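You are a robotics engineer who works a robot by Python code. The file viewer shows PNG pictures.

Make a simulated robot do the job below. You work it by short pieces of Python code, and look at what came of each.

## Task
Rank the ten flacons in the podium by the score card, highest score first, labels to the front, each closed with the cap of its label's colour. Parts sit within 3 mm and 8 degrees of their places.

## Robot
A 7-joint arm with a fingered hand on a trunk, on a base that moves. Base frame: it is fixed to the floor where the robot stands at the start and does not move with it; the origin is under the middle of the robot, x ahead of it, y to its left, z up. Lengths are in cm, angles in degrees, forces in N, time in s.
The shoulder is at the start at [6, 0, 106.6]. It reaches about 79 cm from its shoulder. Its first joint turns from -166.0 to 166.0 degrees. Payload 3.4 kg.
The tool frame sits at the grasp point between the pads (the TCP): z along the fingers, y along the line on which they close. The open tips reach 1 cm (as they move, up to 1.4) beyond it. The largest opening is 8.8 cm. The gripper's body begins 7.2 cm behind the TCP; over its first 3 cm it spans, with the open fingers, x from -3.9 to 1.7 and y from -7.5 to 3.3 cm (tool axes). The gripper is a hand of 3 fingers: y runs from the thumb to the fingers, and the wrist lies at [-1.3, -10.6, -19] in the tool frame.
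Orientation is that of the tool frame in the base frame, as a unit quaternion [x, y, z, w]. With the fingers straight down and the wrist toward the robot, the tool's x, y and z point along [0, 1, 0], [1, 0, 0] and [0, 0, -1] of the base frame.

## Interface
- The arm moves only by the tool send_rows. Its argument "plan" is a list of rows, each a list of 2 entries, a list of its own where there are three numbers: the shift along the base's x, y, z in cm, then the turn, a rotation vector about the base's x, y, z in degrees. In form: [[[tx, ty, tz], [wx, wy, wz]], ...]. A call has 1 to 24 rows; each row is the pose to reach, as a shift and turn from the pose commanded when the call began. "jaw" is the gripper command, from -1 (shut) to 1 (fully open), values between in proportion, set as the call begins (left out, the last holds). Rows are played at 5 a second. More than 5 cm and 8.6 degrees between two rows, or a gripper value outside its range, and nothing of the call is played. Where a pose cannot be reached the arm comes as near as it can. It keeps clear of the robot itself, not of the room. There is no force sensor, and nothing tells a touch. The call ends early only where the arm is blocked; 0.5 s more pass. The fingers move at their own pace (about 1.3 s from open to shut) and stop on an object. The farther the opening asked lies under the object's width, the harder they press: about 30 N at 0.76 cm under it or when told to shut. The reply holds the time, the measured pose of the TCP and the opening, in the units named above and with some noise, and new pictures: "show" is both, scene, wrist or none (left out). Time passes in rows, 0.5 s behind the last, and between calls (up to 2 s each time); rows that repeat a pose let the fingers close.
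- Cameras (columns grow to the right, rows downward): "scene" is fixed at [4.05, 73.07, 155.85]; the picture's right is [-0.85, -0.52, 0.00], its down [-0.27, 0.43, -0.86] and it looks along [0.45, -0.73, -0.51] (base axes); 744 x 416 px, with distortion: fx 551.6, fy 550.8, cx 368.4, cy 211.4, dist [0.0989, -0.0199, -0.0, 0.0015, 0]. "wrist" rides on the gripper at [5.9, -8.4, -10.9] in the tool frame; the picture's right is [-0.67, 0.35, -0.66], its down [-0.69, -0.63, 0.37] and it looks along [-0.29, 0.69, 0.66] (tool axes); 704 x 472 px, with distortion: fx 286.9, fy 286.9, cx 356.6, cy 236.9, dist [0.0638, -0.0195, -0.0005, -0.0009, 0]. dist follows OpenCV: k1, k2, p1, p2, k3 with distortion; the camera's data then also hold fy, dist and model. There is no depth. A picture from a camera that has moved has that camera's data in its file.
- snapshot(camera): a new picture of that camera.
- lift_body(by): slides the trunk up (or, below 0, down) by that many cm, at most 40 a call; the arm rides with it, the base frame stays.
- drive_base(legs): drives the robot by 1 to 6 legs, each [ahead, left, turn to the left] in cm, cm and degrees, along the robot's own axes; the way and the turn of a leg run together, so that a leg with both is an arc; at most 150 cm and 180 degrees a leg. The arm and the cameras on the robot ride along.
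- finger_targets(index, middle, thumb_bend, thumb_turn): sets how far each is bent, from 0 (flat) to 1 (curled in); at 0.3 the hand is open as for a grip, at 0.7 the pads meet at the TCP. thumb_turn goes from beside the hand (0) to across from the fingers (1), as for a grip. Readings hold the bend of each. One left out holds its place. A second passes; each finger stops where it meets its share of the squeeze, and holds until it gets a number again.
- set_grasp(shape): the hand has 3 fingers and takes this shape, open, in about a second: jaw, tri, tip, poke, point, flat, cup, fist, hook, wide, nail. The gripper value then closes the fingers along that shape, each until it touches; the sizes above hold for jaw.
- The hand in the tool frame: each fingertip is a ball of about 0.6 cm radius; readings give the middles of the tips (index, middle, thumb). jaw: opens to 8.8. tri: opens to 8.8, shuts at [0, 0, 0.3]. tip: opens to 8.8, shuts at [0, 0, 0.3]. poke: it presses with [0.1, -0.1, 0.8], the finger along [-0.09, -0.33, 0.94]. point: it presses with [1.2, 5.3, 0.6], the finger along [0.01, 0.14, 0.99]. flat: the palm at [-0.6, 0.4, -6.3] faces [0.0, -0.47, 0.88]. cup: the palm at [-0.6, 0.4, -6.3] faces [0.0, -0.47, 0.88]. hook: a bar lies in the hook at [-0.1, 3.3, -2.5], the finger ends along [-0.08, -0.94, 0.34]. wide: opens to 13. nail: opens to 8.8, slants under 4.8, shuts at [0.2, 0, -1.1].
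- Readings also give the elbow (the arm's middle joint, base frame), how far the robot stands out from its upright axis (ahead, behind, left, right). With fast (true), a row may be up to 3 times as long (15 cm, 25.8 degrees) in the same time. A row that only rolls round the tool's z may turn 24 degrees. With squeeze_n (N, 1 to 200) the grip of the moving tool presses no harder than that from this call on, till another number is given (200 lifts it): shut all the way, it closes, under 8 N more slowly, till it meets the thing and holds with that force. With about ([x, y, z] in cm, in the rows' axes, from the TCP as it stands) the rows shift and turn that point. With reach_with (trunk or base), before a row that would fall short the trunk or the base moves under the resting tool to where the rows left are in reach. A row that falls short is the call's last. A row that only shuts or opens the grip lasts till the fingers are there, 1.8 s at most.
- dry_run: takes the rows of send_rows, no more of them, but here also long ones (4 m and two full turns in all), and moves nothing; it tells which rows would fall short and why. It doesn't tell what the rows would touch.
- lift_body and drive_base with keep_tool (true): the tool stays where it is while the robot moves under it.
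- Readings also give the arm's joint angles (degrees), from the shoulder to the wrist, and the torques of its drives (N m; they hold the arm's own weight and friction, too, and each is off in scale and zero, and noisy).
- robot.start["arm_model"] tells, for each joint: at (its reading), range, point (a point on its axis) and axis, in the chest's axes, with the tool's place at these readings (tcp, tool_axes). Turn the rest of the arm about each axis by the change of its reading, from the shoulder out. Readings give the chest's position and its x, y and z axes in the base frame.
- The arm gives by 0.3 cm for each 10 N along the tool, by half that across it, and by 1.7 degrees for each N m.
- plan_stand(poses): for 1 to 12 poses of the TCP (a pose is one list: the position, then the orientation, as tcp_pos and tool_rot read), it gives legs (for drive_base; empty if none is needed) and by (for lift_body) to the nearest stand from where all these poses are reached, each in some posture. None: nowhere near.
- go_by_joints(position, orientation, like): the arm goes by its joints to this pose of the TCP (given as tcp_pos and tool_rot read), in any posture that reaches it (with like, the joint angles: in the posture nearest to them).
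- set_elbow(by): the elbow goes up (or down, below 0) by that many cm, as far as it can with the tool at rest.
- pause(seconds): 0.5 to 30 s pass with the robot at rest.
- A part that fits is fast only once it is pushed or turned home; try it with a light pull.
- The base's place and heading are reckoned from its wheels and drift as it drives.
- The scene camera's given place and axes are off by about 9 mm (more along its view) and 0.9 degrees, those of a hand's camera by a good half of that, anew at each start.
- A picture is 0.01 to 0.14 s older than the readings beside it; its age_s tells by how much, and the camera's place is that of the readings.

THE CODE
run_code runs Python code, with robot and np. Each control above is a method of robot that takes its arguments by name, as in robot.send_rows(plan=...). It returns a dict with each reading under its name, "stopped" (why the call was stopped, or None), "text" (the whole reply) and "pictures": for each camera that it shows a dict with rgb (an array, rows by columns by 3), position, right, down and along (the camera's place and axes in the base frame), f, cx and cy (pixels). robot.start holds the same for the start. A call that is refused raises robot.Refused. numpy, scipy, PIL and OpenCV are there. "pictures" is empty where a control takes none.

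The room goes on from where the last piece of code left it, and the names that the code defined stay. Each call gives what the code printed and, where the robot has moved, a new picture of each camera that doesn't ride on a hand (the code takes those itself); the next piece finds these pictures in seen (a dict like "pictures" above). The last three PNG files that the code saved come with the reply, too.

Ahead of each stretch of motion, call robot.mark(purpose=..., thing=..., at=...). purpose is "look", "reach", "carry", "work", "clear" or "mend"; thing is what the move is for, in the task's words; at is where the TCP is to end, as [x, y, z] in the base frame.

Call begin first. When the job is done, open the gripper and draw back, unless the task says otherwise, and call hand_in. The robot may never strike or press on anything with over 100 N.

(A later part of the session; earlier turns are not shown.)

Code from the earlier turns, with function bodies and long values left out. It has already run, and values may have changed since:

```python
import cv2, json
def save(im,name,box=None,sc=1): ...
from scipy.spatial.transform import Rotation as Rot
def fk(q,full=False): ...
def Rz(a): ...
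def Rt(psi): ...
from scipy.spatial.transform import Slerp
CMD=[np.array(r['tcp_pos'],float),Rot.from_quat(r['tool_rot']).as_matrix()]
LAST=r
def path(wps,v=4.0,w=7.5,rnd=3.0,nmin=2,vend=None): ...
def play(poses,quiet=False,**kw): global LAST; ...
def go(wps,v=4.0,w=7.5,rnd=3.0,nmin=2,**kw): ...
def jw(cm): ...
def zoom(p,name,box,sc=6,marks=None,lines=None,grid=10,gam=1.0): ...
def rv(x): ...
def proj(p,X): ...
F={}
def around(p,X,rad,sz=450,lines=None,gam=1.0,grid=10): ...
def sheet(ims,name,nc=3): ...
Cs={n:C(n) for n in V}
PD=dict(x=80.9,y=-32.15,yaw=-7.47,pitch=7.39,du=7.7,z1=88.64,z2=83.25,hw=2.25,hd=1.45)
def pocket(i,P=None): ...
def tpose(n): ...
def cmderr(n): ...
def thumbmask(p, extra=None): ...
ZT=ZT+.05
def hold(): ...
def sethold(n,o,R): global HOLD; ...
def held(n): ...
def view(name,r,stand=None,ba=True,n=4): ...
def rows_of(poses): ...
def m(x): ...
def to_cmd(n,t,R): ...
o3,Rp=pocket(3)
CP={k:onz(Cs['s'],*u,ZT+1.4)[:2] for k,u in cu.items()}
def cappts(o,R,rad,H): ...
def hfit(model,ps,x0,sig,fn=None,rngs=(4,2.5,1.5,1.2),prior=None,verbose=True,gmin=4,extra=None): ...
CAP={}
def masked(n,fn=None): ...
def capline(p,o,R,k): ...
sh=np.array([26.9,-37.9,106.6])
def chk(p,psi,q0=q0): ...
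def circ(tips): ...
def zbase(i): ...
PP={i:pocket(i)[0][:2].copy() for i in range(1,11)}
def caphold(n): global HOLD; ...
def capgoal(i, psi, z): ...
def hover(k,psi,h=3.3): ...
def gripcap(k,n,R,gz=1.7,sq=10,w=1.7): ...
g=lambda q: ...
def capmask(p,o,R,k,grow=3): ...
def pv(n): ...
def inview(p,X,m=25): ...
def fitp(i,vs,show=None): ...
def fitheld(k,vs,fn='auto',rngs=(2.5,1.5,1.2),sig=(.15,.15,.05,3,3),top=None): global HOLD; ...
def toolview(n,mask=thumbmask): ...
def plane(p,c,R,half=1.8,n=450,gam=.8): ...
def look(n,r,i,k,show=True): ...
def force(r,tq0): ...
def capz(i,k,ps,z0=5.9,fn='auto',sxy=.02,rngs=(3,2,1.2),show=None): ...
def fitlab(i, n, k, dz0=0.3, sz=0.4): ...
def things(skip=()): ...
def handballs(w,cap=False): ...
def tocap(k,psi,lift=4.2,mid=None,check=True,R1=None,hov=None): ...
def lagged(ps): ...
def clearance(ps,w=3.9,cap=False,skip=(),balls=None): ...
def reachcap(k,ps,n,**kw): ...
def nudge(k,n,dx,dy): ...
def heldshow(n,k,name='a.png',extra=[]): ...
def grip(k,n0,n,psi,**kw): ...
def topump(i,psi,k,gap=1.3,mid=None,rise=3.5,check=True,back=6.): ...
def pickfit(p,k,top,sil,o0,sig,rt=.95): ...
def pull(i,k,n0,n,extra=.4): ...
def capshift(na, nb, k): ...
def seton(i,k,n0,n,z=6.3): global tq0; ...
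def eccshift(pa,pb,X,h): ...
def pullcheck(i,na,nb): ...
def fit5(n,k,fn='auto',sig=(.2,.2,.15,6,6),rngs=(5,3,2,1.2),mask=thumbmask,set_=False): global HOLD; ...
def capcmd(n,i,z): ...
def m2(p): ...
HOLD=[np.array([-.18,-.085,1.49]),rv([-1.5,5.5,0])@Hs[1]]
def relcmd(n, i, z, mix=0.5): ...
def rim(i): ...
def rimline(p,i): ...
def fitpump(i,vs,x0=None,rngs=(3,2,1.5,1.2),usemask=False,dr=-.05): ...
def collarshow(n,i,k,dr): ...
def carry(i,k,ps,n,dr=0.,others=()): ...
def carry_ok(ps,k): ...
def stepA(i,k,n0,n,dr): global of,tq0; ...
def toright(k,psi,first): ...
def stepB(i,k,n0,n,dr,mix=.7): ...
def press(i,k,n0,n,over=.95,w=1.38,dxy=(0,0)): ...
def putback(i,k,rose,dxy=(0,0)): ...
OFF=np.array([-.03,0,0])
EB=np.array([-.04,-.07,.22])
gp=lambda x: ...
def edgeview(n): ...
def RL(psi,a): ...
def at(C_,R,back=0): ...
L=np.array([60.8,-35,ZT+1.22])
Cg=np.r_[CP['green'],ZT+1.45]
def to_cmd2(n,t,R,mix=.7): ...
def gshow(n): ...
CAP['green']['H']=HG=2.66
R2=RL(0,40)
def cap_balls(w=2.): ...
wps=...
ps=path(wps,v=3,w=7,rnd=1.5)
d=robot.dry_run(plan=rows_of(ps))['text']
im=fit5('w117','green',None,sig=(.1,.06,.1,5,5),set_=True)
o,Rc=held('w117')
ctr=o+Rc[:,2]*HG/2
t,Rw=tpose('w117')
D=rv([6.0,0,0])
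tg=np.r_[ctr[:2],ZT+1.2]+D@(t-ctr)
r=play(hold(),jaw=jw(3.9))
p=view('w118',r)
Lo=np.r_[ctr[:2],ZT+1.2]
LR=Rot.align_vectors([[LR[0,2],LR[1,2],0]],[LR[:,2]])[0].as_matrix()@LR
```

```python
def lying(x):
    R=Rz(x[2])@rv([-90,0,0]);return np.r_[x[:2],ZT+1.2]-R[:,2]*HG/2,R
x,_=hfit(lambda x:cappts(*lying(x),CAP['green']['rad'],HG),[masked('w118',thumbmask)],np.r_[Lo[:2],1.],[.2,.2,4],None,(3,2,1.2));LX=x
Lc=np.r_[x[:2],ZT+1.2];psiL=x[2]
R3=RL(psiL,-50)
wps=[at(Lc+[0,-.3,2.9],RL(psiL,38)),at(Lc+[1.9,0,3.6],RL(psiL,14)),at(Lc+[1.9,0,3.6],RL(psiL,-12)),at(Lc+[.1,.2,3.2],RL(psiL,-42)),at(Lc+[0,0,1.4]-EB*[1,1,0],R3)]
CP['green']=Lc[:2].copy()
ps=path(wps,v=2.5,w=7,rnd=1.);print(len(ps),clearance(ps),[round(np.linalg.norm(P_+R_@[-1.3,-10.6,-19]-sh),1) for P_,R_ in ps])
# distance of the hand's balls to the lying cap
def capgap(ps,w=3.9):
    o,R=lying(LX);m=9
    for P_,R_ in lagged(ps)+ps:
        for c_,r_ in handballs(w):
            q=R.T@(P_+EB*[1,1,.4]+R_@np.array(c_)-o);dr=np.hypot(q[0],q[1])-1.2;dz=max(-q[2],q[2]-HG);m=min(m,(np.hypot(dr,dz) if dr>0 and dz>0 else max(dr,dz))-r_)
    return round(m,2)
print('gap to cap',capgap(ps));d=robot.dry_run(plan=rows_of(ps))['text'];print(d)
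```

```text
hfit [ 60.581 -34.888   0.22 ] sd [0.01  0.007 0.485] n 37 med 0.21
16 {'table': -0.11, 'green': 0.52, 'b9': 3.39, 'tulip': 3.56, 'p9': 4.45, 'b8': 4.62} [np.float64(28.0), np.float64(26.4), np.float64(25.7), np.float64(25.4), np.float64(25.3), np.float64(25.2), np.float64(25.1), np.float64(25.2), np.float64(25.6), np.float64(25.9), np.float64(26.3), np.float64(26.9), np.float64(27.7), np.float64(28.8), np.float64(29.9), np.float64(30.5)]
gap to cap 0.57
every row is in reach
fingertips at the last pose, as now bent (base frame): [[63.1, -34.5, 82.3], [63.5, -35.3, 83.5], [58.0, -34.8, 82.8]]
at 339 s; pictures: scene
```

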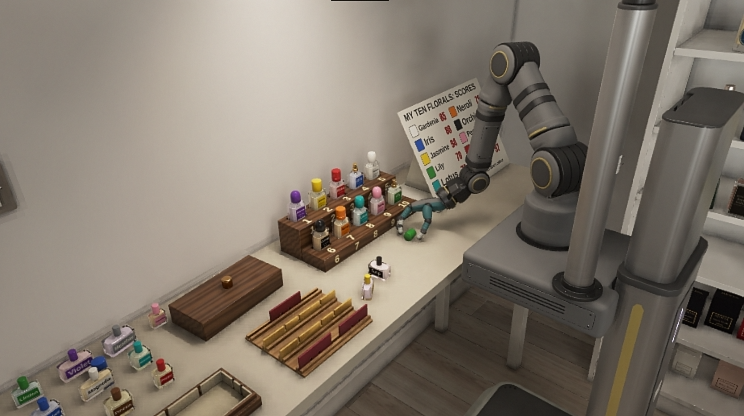

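```python
robot.mark(purpose='mend',thing='green cap',at=at(Lc,R3)[0].round(1).tolist())
r=play(ps);p=view('w119',r);print(cmderr('w119'),r['elbow'])
x,_=hfit(lambda x:cappts(*lying(x),CAP['green']['rad'],HG),[masked('w118',thumbmask),masked('w119')],LX,[.2,.2,4],None,(3,2,1.2))
sheet([zoom(p,None,(270,245,400,350),7,gam=.8,lines=[capline(p,*lying(x),'green')])],'a.png');save(p['rgb'],'w.png',sc=2)
```

```text
t 343.4 tcp [60.59, -34.54, 82.93] err [ 0.    -0.029  0.079] rerr [-0.049  0.103 -0.   ] w 3.9 q [-110.3, 76.0, -63.8, 130.5, 18.3, 16.9, 24.3] 
   tips [[0.47, 2.47, 0.4], [-0.95, 2.59, 0.32], [0.04, -2.51, 0.26]] tq [-0.18, -6.37, -4.62, -0.28, -0.17, 0.02, 0.06] chestz 106.6
he [ 0.239 -0.279 -1.144  0.435 -0.138  0.362] +- [0.014 0.013 0.026 0.025 0.026 0.022] stand {0: array([-0.107, -0.15 ,  0.178]), 2: array([-0.005,  0.025, -0.06 ])} cost 253.47324877063343
tips [[0.8, 0.9], [-2.6, -0.1], [-3.0, 1.5], [-1.0, 0.5], [-1.2, 1.0], [1.8, -0.9]]
w119 15 [ 0.009 -0.003 -0.016  0.004  0.001 -0.023]
ZT 80.151 pod 81.057 -31.835 -7.47
(array([-0.142, -0.048,  0.207]), array([ 0.09 ,  0.146, -0.085])) [24.25, -12.38, 111.73]
hfit [ 60.584 -34.878   0.107] sd [0.005 0.005 0.265] n 91 med 0.35
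at 343 s; pictures: scene, a.png, w.png
```

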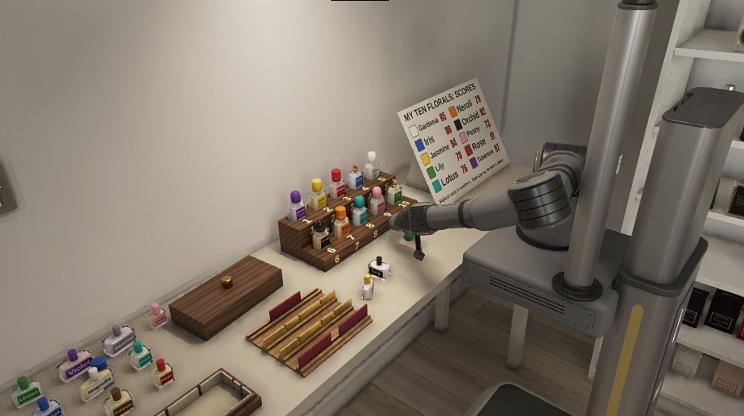

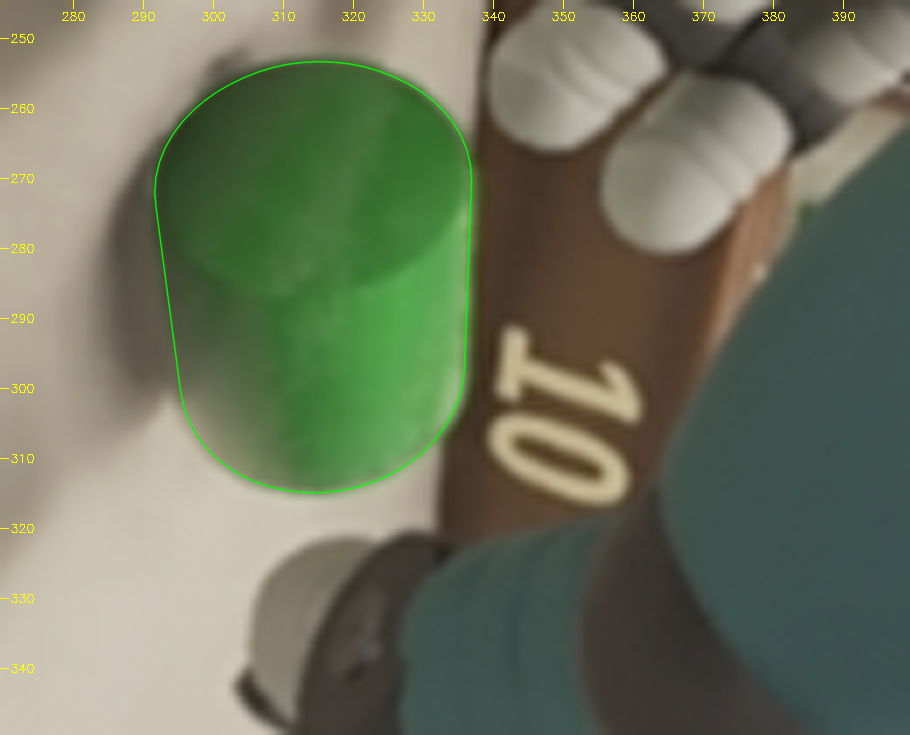

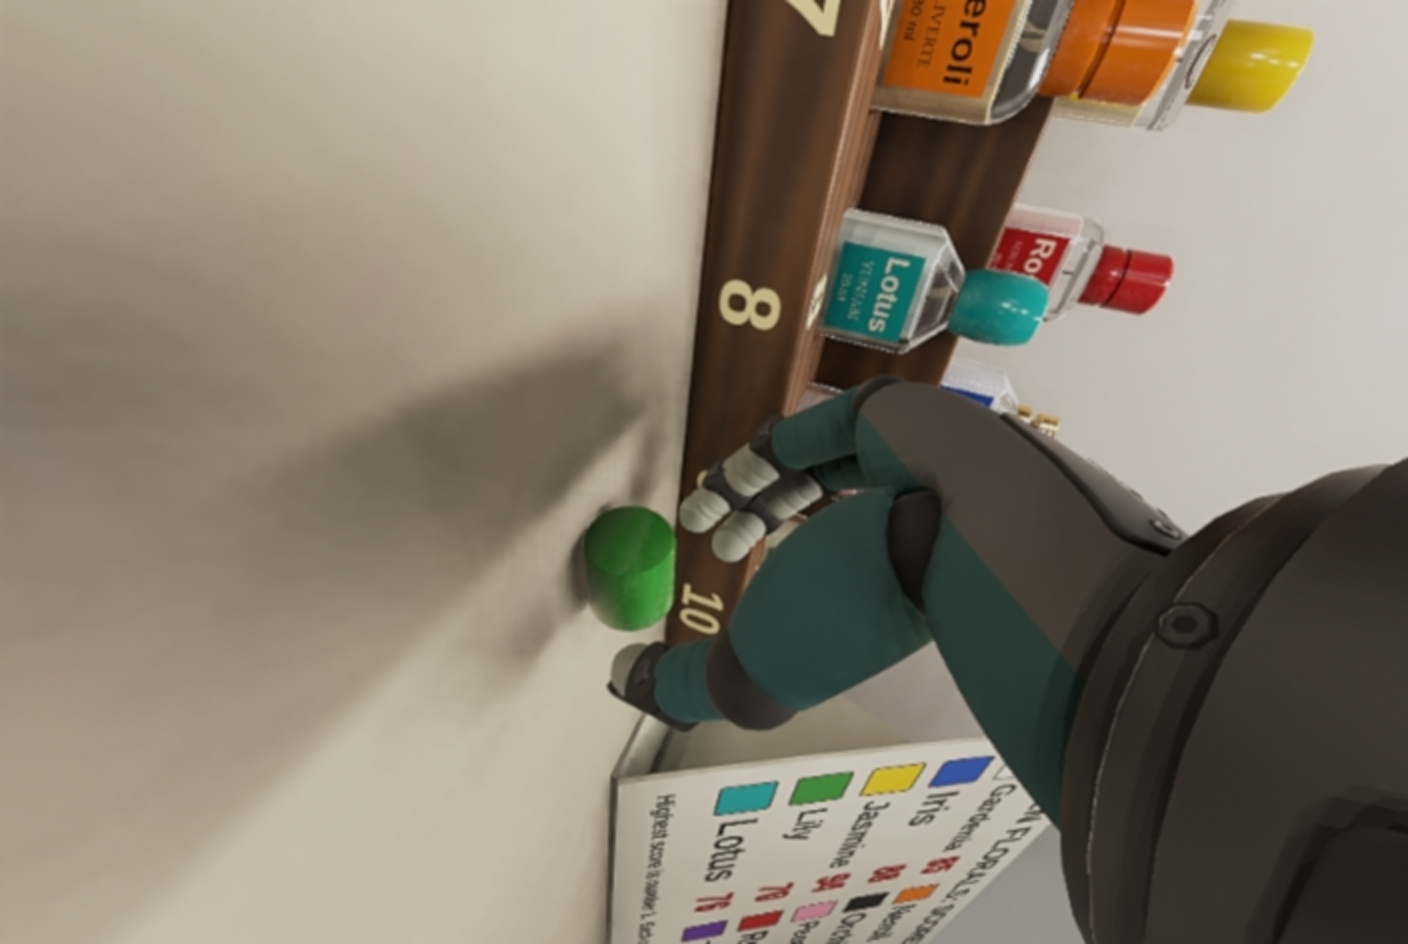

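```python
LX=x;Lc=np.r_[x[:2],ZT+1.2]
tg=at(Lc+[0,.1,.03],R3);c=to_cmd2('w119',*tg)
go([c],v=.9,quiet=True)
r=play(hold(),jaw=jw(1.72),squeeze_n=10)
p=view('w120',r);print(cmderr('w120'),tpose('w120')[0]-tg[0])
sethold('w120',*lying(LX));a_=gshow('w120')
sheet([a_],'a.png')
```

```text
t 346.1 tcp [60.6, -34.42, 81.39] err [-0.07   0.009  0.119] rerr [-0.004  0.176 -0.042] w 2.09 q [-109.3, 78.3, -61.5, 128.8, 19.4, 16.4, 25.9] 
   tips [[0.52, 1.62, 0.4], [-0.95, 1.69, 0.24], [0.0, -1.65, 0.28]] tq [0.01, -6.89, -4.77, 0.21, -0.15, -0.03, 0.04] chestz 106.6
he [ 0.238 -0.281 -1.155  0.434 -0.139  0.361] +- [0.014 0.013 0.024 0.025 0.026 0.022] stand {0: array([-0.109, -0.151,  0.179]), 2: array([-0.007,  0.024, -0.057])} cost 255.750443798569
tips [[0.7, 1.0], [-2.7, -0.0], [-3.1, 1.6], [-1.1, 0.6], [-1.4, 1.0], [1.6, -0.9]]
w120 7 [ 0.045  0.067  0.008 -0.039  0.012  0.059]
ZT 80.162 pod 81.054 -31.834 -7.47
(array([-0.122,  0.005,  0.199]), array([ 0.115,  0.277, -0.152])) [-0.004  0.048 -0.012]
HOLD [-1.066  0.035  1.435] [ -0.068 -40.071   0.197]
at 346 s; pictures: scene, a.png
```

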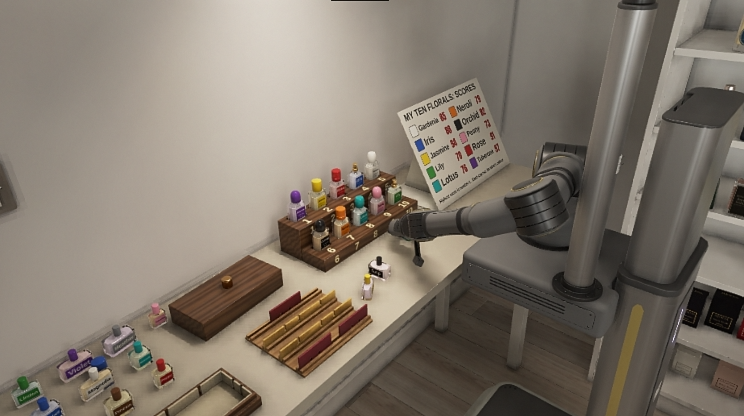

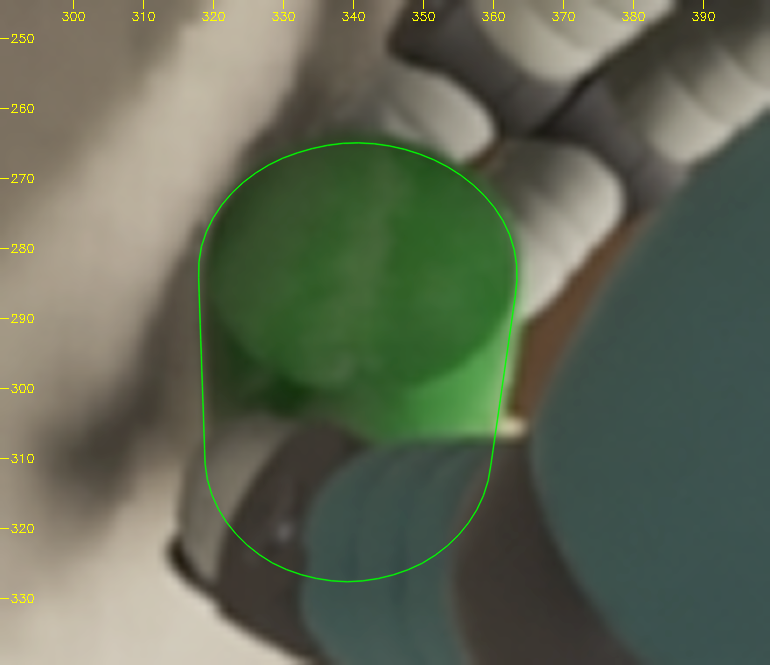

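```python
Uc=np.array([61.3,-35,ZT+1.43]);R4=RL(0,35)
wps=[at(Lc+[.2,0,1.9],RL(0,-45)),at(Lc+[1.9,0,3.0],RL(0,-14)),at(Lc+[1.9,0,3.0],RL(0,12)),at(Uc+[.1,0,1.6],RL(0,33)),at(Uc+[0,0,.8],R4)]
ps=path(wps,v=2.5,w=7,rnd=1.);print(len(ps),clearance(ps,skip=('green',),balls=cap_balls()),min(np.linalg.norm(P_+R_@[-1.3,-10.6,-19]-sh) for P_,R_ in ps))
d=robot.dry_run(plan=rows_of(ps))['text'];print(d)
if d.startswith('every'):
    robot.mark(purpose='mend',thing='green cap',at=at(Uc,R4)[0].round(1).tolist())
    r=play(ps);p=view('w121',r);print(cmderr('w121'));b_=gshow('w121')
    im=fit5('w121','green',None,sig=(.1,.06,.1,5,6),set_=True);sheet([b_,gshow('w121')],'a.png',2)
    o,Rc=held('w121');print('foot',o,o[2]-ZT,'axis',Rc[:,2])
```

```text
14 {'table': -0.65, 'tulip': 3.46, 'b9': 3.81, 'p9': 4.41, 'b8': 4.94, 'p8': 5.52} 25.175891351553574
every row is in reach
fingertips at the last pose, as now bent (base frame): [[62.9, -34.5, 82.8], [63.0, -35.7, 82.1], [59.7, -35.0, 82.7]]
t 349.4 tcp [61.32, -35.05, 82.84] err [0.05  0.024 0.134] rerr [0.128 0.053 0.102] w 2.06 q [1.3, 30.9, -11.9, 138.4, -67.0, -49.1, 66.4] 
   tips [[0.41, 1.44, 0.23], [-0.9, 1.59, 0.31], [0.0, -1.65, 0.28]] tq [0.35, -7.66, -0.08, -2.29, 0.04, -0.64, 0.07] chestz 106.62
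he [ 0.239 -0.281 -1.16   0.433 -0.142  0.361] +- [0.013 0.012 0.023 0.025 0.026 0.022] stand {0: array([-0.105, -0.145,  0.174]), 2: array([-0.007,  0.021, -0.056])} cost 258.89687810868116
tips [[0.6, 1.0], [-2.8, -0.0], [-3.1, 1.6], [-1.2, 0.6], [-1.4, 1.0], [1.5, -0.9]]
w121 7 [ 0.017 -0.044 -0.009 -0.142 -0.028  0.054]
ZT 80.168 pod 81.056 -31.835 -7.47
(array([-0.099, -0.032,  0.228]), array([0.027, 0.132, 0.028]))
hfit [-0.037  0.097  0.02   0.015  1.414] sd [0.02  0.035 0.042 2.339 0.867] n 44 med 0.14
foot [-1.079  0.132  1.476] axis [ 0.625  0.    -0.781]
foot [ 61.299 -35.142  81.106] 0.9374077216213692 axis [0.003 0.063 0.998]
at 349 s; pictures: scene, a.png
```

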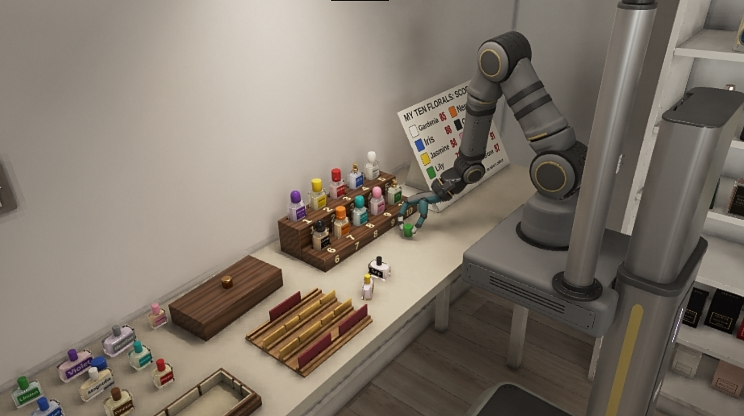

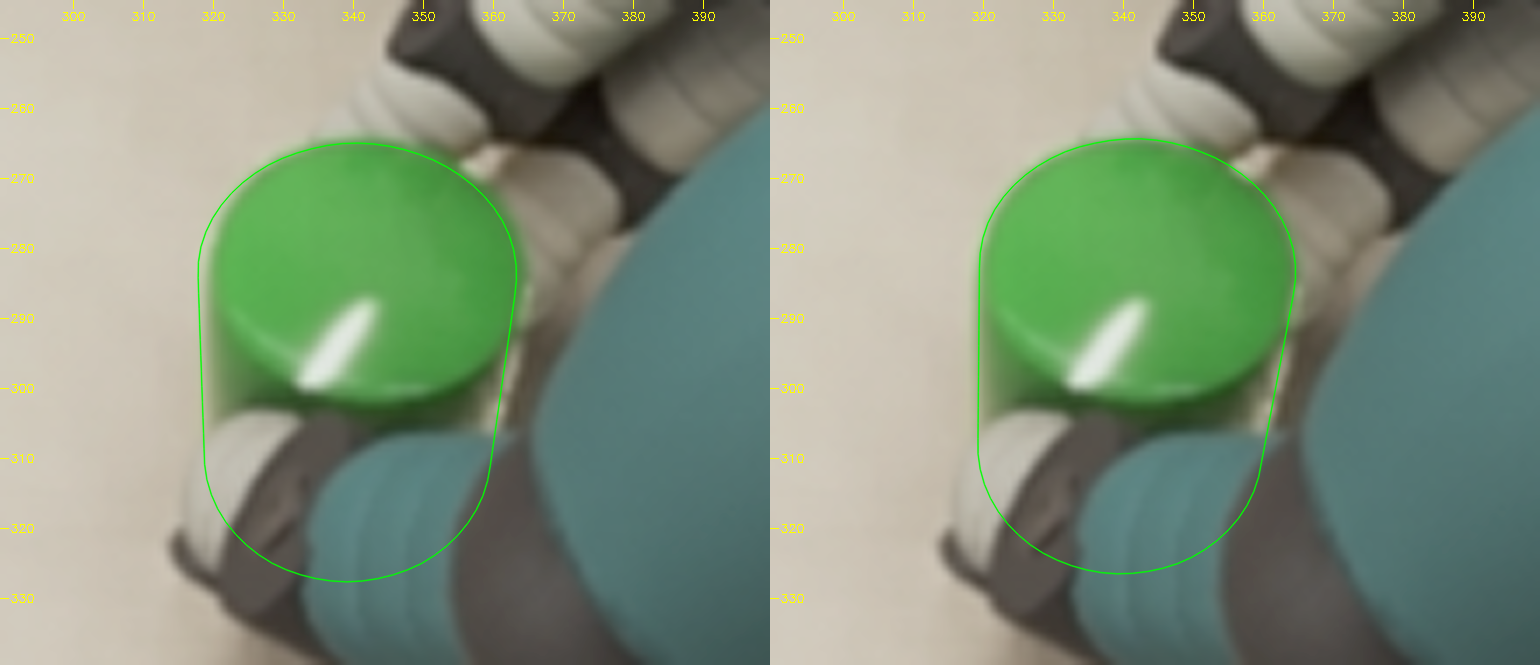

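```python
o,Rc=held('w121');t,Rw=tpose('w121');print(o,Rc[:,2],cmderr('w121'),ZT)
D=Rot.align_vectors([[0,0,1]],[Rc[:,2]])[0].as_matrix()
og=np.array([o[0]+1.2,o[1],ZT]);tg=og+D@(t-o)-cmderr('w121')[0];Rg=D@CMD[1]
print(tg-CMD[0])
ps1=path([(tg+[0,0,.35],Rg),(tg,Rg)],v=.8,rnd=.3);print(len(ps1),clearance(ps1,2.1,False,skip=('green',)))
psi=-10
t2=np.r_[og[:2],ZT+1.75]-Rt(psi)@OFF-EB
sl=Slerp([0,1],Rot.from_matrix([Rg,Rt(psi)]))
ps2=[(tg+(t2-tg)*s+[0,0,.5*np.sin(np.pi*s)],sl(s).as_matrix()) for s in (.1,.27,.46,.65,.82,.94,1)]
print(clearance(ps1+ps2,3.9,False,skip=('green',)))
print(robot.dry_run(plan=rows_of(ps1+ps2))['text'])
# clearance of the open fingers from the standing cap
for P_,R_ in [ps1[-1]]+ps2:
    B=handballs(3.9);X=np.array([P_+EB+R_@np.array(c) for c,_ in B]);rr=np.array([x for _,x in B])
    dh=np.linalg.norm(X[:,:2]-og[:2],axis=1)-1.21;dz=X[:,2]-ZT-2.66
    d=np.where((dh>0)&(dz>0),np.hypot(dh,dz),np.maximum(dh,dz))-rr;print(round(d.min(),2),round((X[:,2]-rr).min()-ZT,2),round(np.linalg.norm(P_+R_@[-1.3,-10.6,-19]-sh),1))
save(gshow('w121'),'a.png')
```

```text
[ 61.299 -35.142  81.106] [0.003 0.063 0.998] (array([-0.099, -0.032,  0.228]), array([0.027, 0.132, 0.028])) 80.16842877804282
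[ 1.195 -0.116 -0.939]
4 {'table': 0.29, 'b9': 3.08, 'p9': 4.23, 'b10': 4.53, 'p10': 6.13, 'b8': 6.39}
{'table': 0.3, 'b9': 3.05, 'p9': 4.2, 'b10': 4.53, 'b8': 5.13, 'p10': 6.13}
every row is in reach
fingertips at the last pose, as now bent (base frame): [[64.1, -34.9, 81.5], [63.9, -36.2, 81.5], [61.0, -34.8, 81.6]]
0.73 0.43 29.0
0.74 0.6 28.2
0.76 0.86 26.9
0.75 1.05 26.0
0.73 1.09 25.5
0.72 1.0 25.5
0.71 0.9 25.7
0.71 0.8 25.9
at 349 s; pictures: scene, a.png
```

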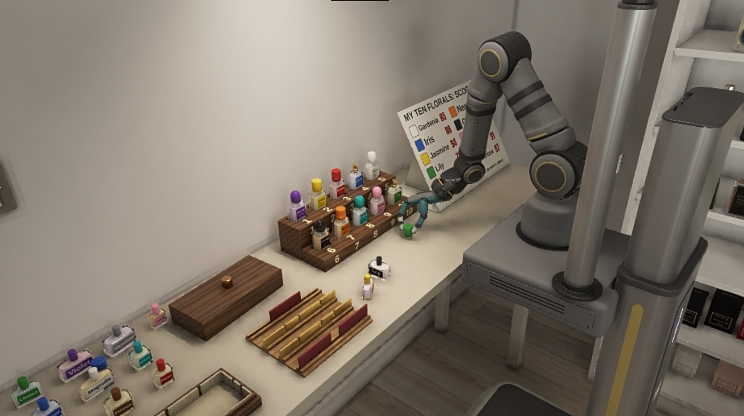

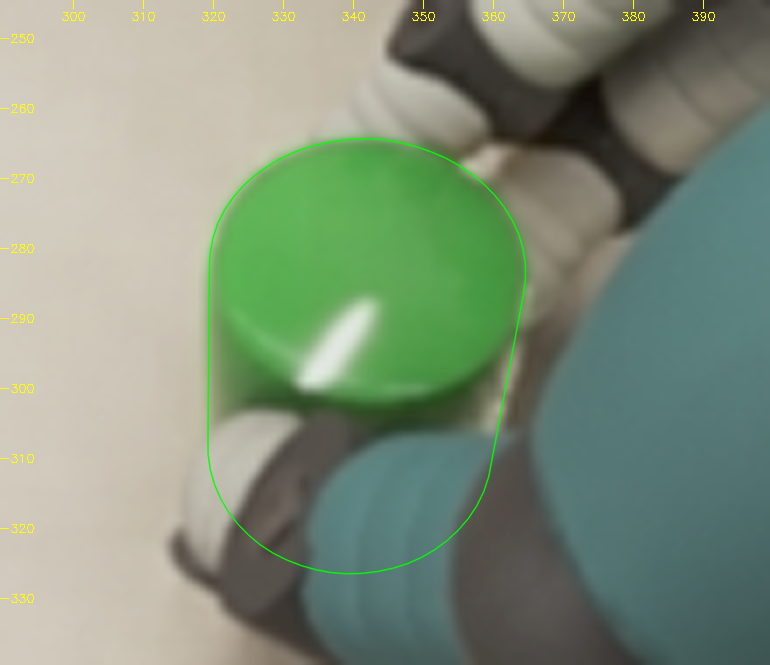

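```python
tq0=np.array(LAST['joint torques'])
robot.mark(purpose='mend',thing='green cap',at=tg.round(1).tolist())
r=play(ps1);print('F',force(r,tq0));p=view('w122',r);print(cmderr('w122'),held('w122')[0],held('w122')[1][:,2])
sheet([gshow('w121'),gshow('w122')],'a.png',2)
```

```text
t 350.5 tcp [62.5, -35.23, 82.04] err [ 0.035 -0.04   0.273] rerr [-0.144 -0.035  0.027] w 2.06 q [3.3, 36.1, -11.1, 133.8, -68.6, -52.6, 68.7] 
   tips [[0.41, 1.44, 0.23], [-0.9, 1.59, 0.31], [0.0, -1.65, 0.28]] tq [0.42, -8.1, -0.12, -2.27, 0.22, -0.67, -0.01] chestz 106.62
F -0.910321985308235
he [ 0.24  -0.279 -1.168  0.434 -0.141  0.363] +- [0.013 0.012 0.023 0.025 0.026 0.022] stand {0: array([-0.106, -0.144,  0.174]), 2: array([-0.002,  0.022, -0.058])} cost 262.15739808593275
tips [[0.6, 1.1], [-2.9, 0.0], [-3.2, 1.7], [-1.2, 0.6], [-1.5, 1.1], [1.5, -0.9]]
w122 6 [ 0.078 -0.066  0.036 -0.02  -0.006 -0.028]
ZT 80.174 pod 81.061 -31.834 -7.47
(array([-0.074, -0.038,  0.345]), array([0.067, 0.254, 0.033])) [ 62.52  -35.147  80.285] [ 0.002 -0.001  1.   ]
at 350 s; pictures: scene, a.png
```

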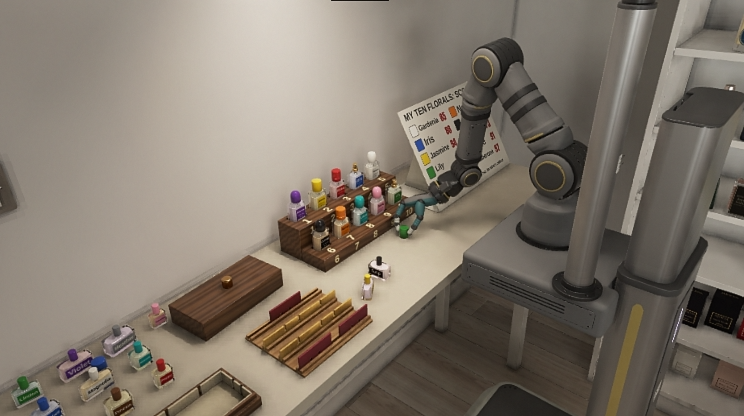

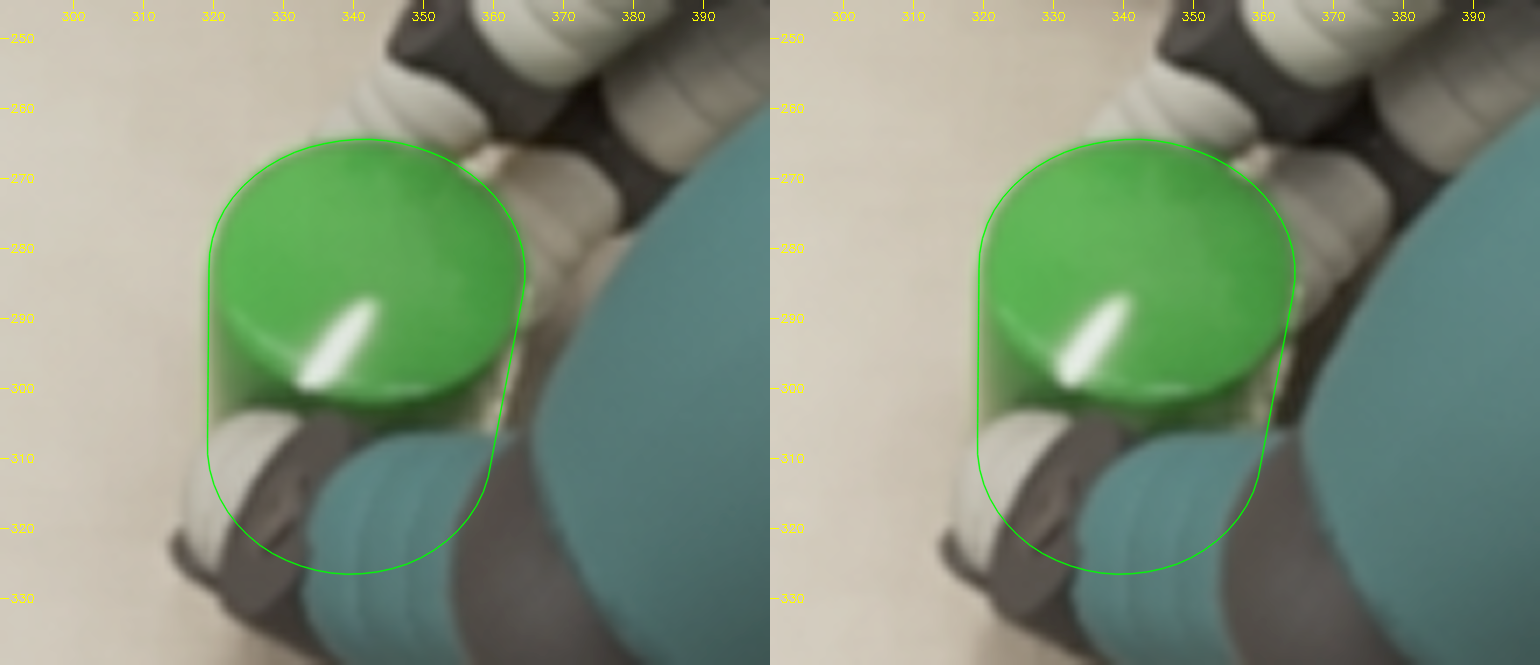

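```python
CP['green']=held('w122')[0][:2].copy()
r=play([(CMD[0]+[0,0,-.13],CMD[1].copy())])
robot.mark(purpose='mend',thing='green cap',at=t2.round(1).tolist())
r=play(hold(),jaw=jw(3.9))
t2=np.r_[CP['green'],ZT+2.3]-Rt(psi)@OFF-EB;a0=CMD[0].copy();sl=Slerp([0,1],Rot.from_matrix([CMD[1],Rt(psi)]))
ps2=[(a0+(t2-a0)*s+[0,0,.3*np.sin(np.pi*s)],sl(s).as_matrix()) for s in (.1,.27,.46,.65,.82,.94,1)]
r=play(ps2);n='w123';p=view(n,r);print(cmderr(n));k='green'
t,Rw=tpose(n);q=toolview(n);c=CAP[k]
ims=[around(p,np.r_[CP[k],ZT+1.4],2.6,450,[capline(p,np.r_[CP[k],ZT],np.eye(3),k)],gam=.8,grid=0)]+[plane(q,Rw.T@(np.r_[CP[k],ZT+z]-t),np.eye(3)) for z in (c['H'],0)]
sheet(ims,'a.png');save(p['rgb'],'w.png',sc=2)
```

```text
t 351.1 tcp [62.59, -35.25, 81.8] err [ 0.125 -0.06   0.163] rerr [-0.144 -0.035  0.027] w 2.05 q [3.2, 36.4, -11.0, 133.7, -68.2, -52.7, 68.3] 
   tips [[0.41, 1.44, 0.23], [-0.9, 1.59, 0.31], [0.0, -1.65, 0.28]] tq [-0.06, -7.17, 0.08, -1.85, 0.03, -0.24, -0.07] chestz 106.63
t 352.6 tcp [61.99, -35.01, 81.56] err [-0.475  0.18  -0.077] rerr [-0.068  0.248 -0.045] w 3.74 q [3.2, 36.7, -10.9, 134.3, -67.6, -52.7, 67.7] 
   tips [[0.46, 2.56, 0.34], [-0.87, 2.58, 0.24], [0.02, -2.64, 0.23]] tq [0.89, -11.72, -0.59, -5.99, 1.64, -1.44, 0.01] chestz 106.54
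t 354.6 tcp [62.65, -35.1, 82.36] err [ 0.085 -0.053  0.106] rerr [0.19  0.309 0.022] w 3.87 q [-47.5, 24.3, -32.3, 141.0, 4.4, -16.2, 19.3] 
   tips [[0.46, 2.56, 0.34], [-0.91, 2.62, 0.38], [0.02, -2.64, 0.23]] tq [-0.34, -6.08, -1.29, -2.92, 0.09, -0.35, -0.01] chestz 106.58
he [ 0.239 -0.279 -1.168  0.433 -0.141  0.362] +- [0.013 0.012 0.023 0.025 0.026 0.021] stand {0: array([-0.105, -0.144,  0.173]), 2: array([-0.004,  0.021, -0.057])} cost 262.95435338105597
tips [[0.6, 1.1], [-2.9, 0.0], [-3.2, 1.7], [-1.2, 0.6], [-1.5, 1.1], [1.5, -0.9]]
w123 5 [-0.038 -0.004 -0.012 -0.001  0.01   0.045]
ZT 80.175 pod 81.060 -31.835 -7.47
(array([-0.012, -0.057,  0.215]), array([0.171, 0.232, 0.007]))
at 355 s; pictures: scene, a.png, w.png
```

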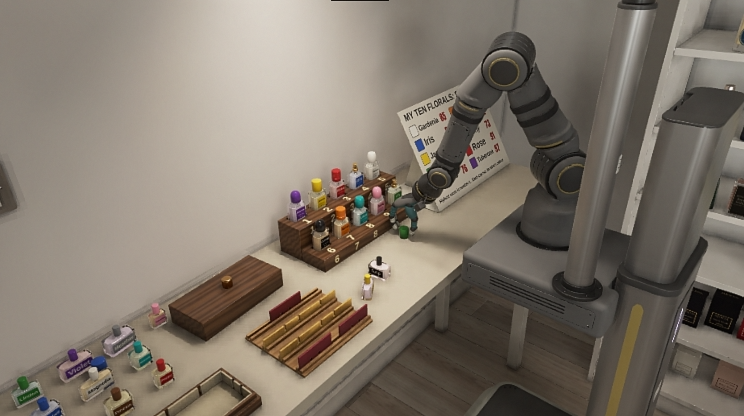

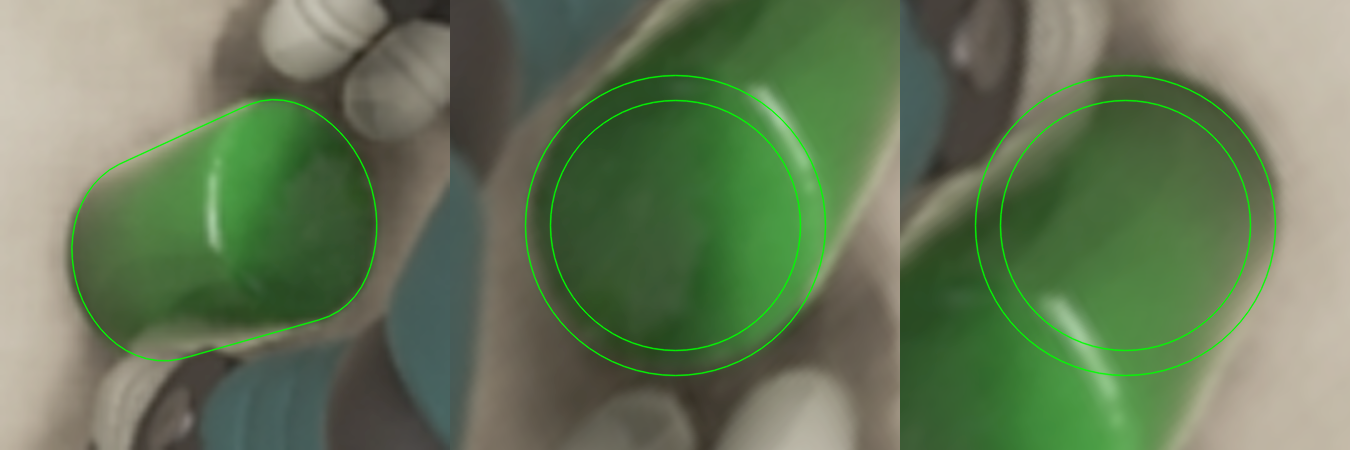

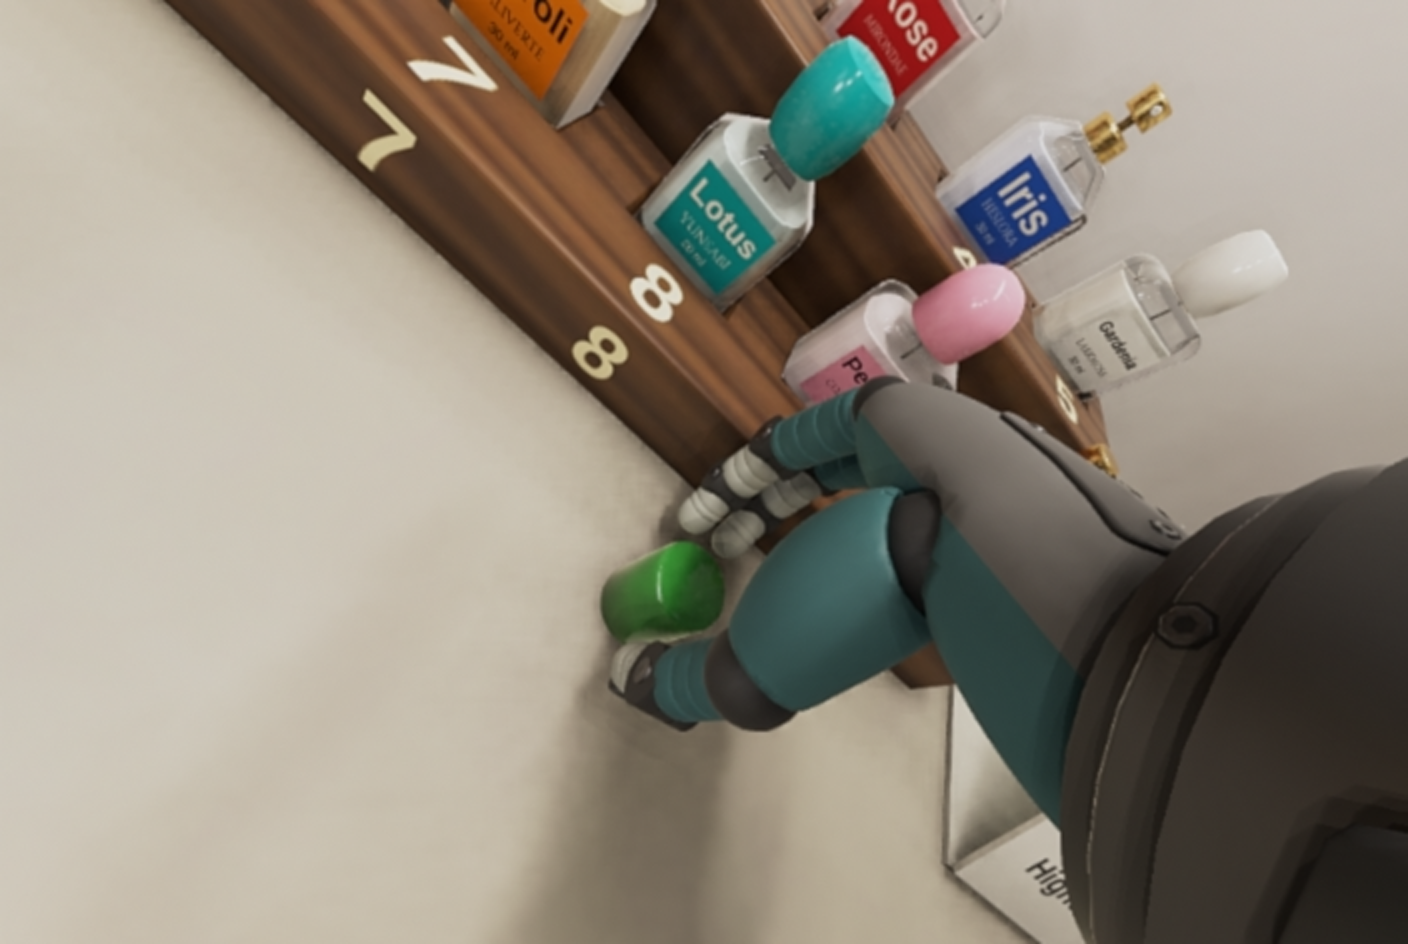

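```python
q=np.array([3.2,36.7,-10.9,134.3,-67.6,-52.7,67.7]);d=np.array([0.89,-11.72,-0.59,-5.99,1.64,-1.44,0.01])-np.array([0.2,-7.6,0,-2.05,.12,-.45,-.04])
J=np.array([(fk(q+np.eye(7)[i]*.05)[0]-fk(q-np.eye(7)[i]*.05)[0])/np.radians(.1)/100 for i in range(7)])
print('force on hand',-np.linalg.lstsq(J[:4],d[:4],rcond=None)[0])
p=Cs['w123']
for f_,ff in F.items():
    if 'w123' in ff['obs']: print(f_,np.round(np.array(ff['obs']['w123'])[:2]-proj(p,ff['X']).ravel()[:2],2) if 'X' in ff else ff.keys())
print(pocket(9)[0],pocket(4)[0],PD)
ims=[]
for i in (8,9,4,5):
    ims.append(around(p,np.r_[PP[i],zbase(i)+5],4.5,380,[(proj(p,np.array([np.r_[PP[i],zbase(i)+z] for z in (1,8.6)])),(0,255,0))],grid=0))
sheet(ims,'a.png',4)
```

```text
force on hand [-6.951  1.082 -6.848]
t5 [0.03 0.03]
t7 [0.12 0.03]
t8 [-0.06 -0.17]
f7 [0.   0.04]
f8 [-0.08 -0.02]
[ 72.382 -38.156  83.705] [ 80.098 -39.168  89.118] {'x': np.float64(81.05968310278057), 'y': np.float64(-31.835225846619824), 'yaw': np.float64(-7.469512174836621), 'pitch': np.float64(7.395486078611833), 'du': np.float64(7.782145337238543), 'z1': np.float64(89.1175840910514), 'z2': np.float64(83.70482715028328), 'hw': np.float64(2.225053702597054), 'hd': np.float64(1.4414148245053195), 'ch': np.float64(0.19595305841516908), 'dep': np.float64(1.4363926141356809)}
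at 355 s; pictures: a.png
```

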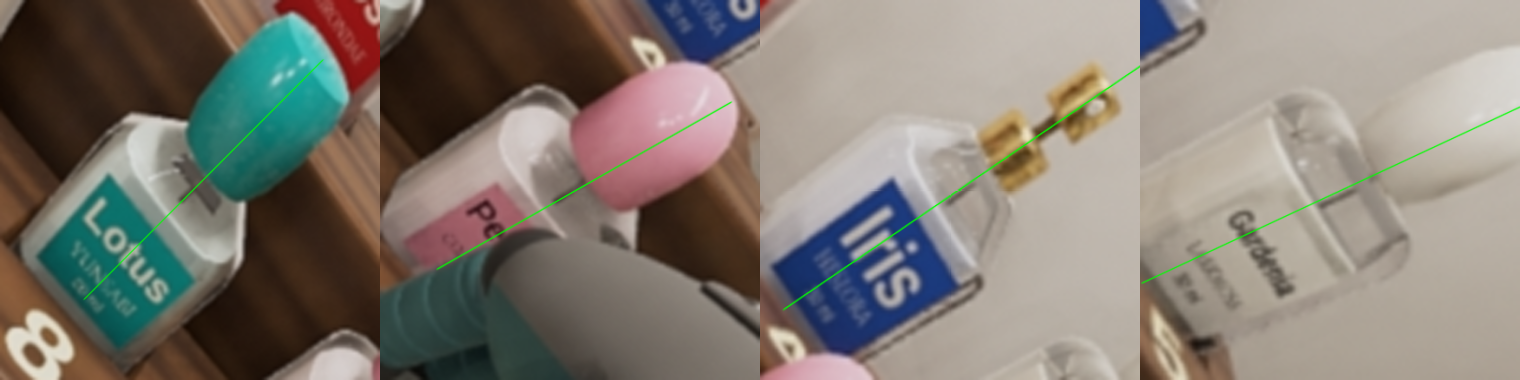

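```python
k='green';R=Rt(psi);t=np.r_[CP[k],ZT+1.75]-R@OFF;c,Rc=to_cmd('w123',t,R);print(c-CMD[0])
robot.mark(purpose='reach',thing='green cap',at=t.round(1).tolist())
r=go([(c,Rc)],v=2.2,jaw=jw(3.3))
r=play(hold(),jaw=jw(1.7),squeeze_n=10)
n='w124';view(n,r);print(cmderr(n),circ(r['fingertips']),r['bend']);caphold(n);HOLD[0][0]+=.17;heldshow(n,k)
```

```text
[-0.007 -0.003 -0.548]
t 355.6 tcp [62.47, -35.13, 81.8] err [-0.088 -0.08   0.094] rerr [0.097 0.476 0.024] w 3.31 q [-46.7, 25.5, -31.3, 140.9, 4.2, -17.3, 20.0] 
   tips [[0.53, 2.21, 0.31], [-0.93, 2.18, 0.27], [-0.01, -2.26, 0.2]] tq [-0.08, -6.61, -1.02, -2.69, 0.05, -0.42, 0.01] chestz 106.58
t 357.1 tcp [62.48, -35.13, 81.81] err [-0.078 -0.08   0.104] rerr [0.097 0.476 0.024] w 1.98 q [-46.7, 25.5, -31.4, 140.9, 4.2, -17.3, 20.0] 
   tips [[0.57, 1.47, 0.28], [-0.98, 1.39, 0.31], [-0.02, -1.59, 0.17]] tq [-0.24, -6.93, -1.15, -2.49, 0.07, -0.36, 0.0] chestz 106.58
he [ 0.236 -0.283 -1.167  0.429 -0.142  0.359] +- [0.013 0.012 0.023 0.025 0.025 0.021] stand {0: array([-0.102, -0.143,  0.17 ]), 2: array([-0.01 ,  0.019, -0.053])} cost 269.43778041986457
tips [[0.5, 1.0], [-2.9, -0.0], [-3.2, 1.6], [-1.3, 0.6], [-1.5, 1.0], [1.4, -1.0]]
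w124 5 [-0.11   0.033 -0.006 -0.    -0.019  0.095]
ZT 80.176 pod 81.055 -31.835 -7.46
(array([-0.086, -0.018,  0.216]), array([0.235, 0.378, 0.053])) (array([-0.132,  0.019]), np.float64(1.6124073787409001), array([ 64.185, 121.724, -86.012])) [0.61, 0.63, 0.6, 1.0]
HOLD [-0.135  0.025  1.746] [-0.239 -0.146 -9.95 ]
at 357 s; pictures: scene, a.png
```

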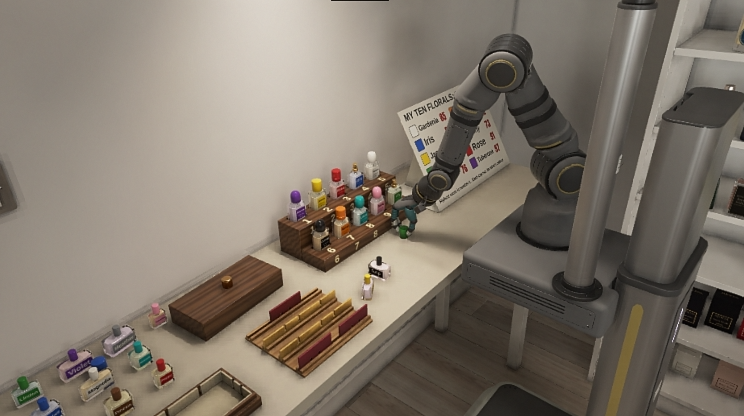

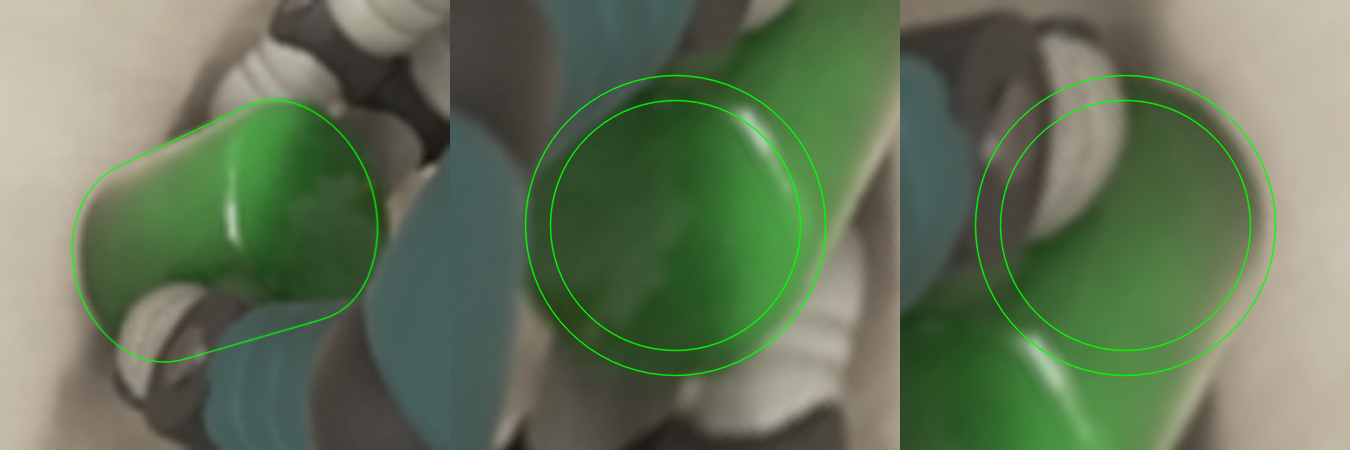

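```python
HOLD[0][0]-=.11
im=fit5('w124','green',sig=(.1,.1,.03,1,1),rngs=(3,2,1.2))
ims=heldshow('w124','green',None);sheet(ims+[cv2.resize(im,(534,450))],'a.png',4)
print(HOLD[0])
t,R=capgoal(10,-10,7.8+1.3);print(t,zbase(10))
ps=topump(10,-10,'green',mid=[(np.array([63.2,-37.2,90.]),None)],rise=4.,back=4.)
print(np.round([p_[0] for p_ in ps],1))
```

```text
hfit [-0.03   0.051 -0.029  1.168  1.172] sd [0.013 0.022 0.026 0.878 0.557] n 38 med 0.19
foot [-0.079  0.05   1.716] axis [-0.018  0.016 -1.   ]
[-0.075  0.025  1.746]
[ 71.453 -45.495  93.117] 82.27083260498512
rows 8 {'table': -0.23, 'p10': 1.01, 'p5': 2.38, 'b5': 2.42, 'p9': 2.64, 'b10': 3.36}
every row is in reach
fingertips at the last pose, as now bent (base frame): [[73.0, -45.2, 92.7], [72.7, -46.6, 92.7], [69.9, -45.2, 92.8]]
[[ 62.7 -35.2  83.3]
 [ 62.9 -35.9  86.5]
 [ 63.4 -37.1  89.3]
 [ 65.1 -38.9  91.2]
 [ 67.2 -40.9  92.6]
 [ 69.4 -43.1  93.4]
 [ 70.9 -44.7  93.4]
 [ 71.5 -45.4  92.9]]
at 357 s; pictures: scene, a.png
```

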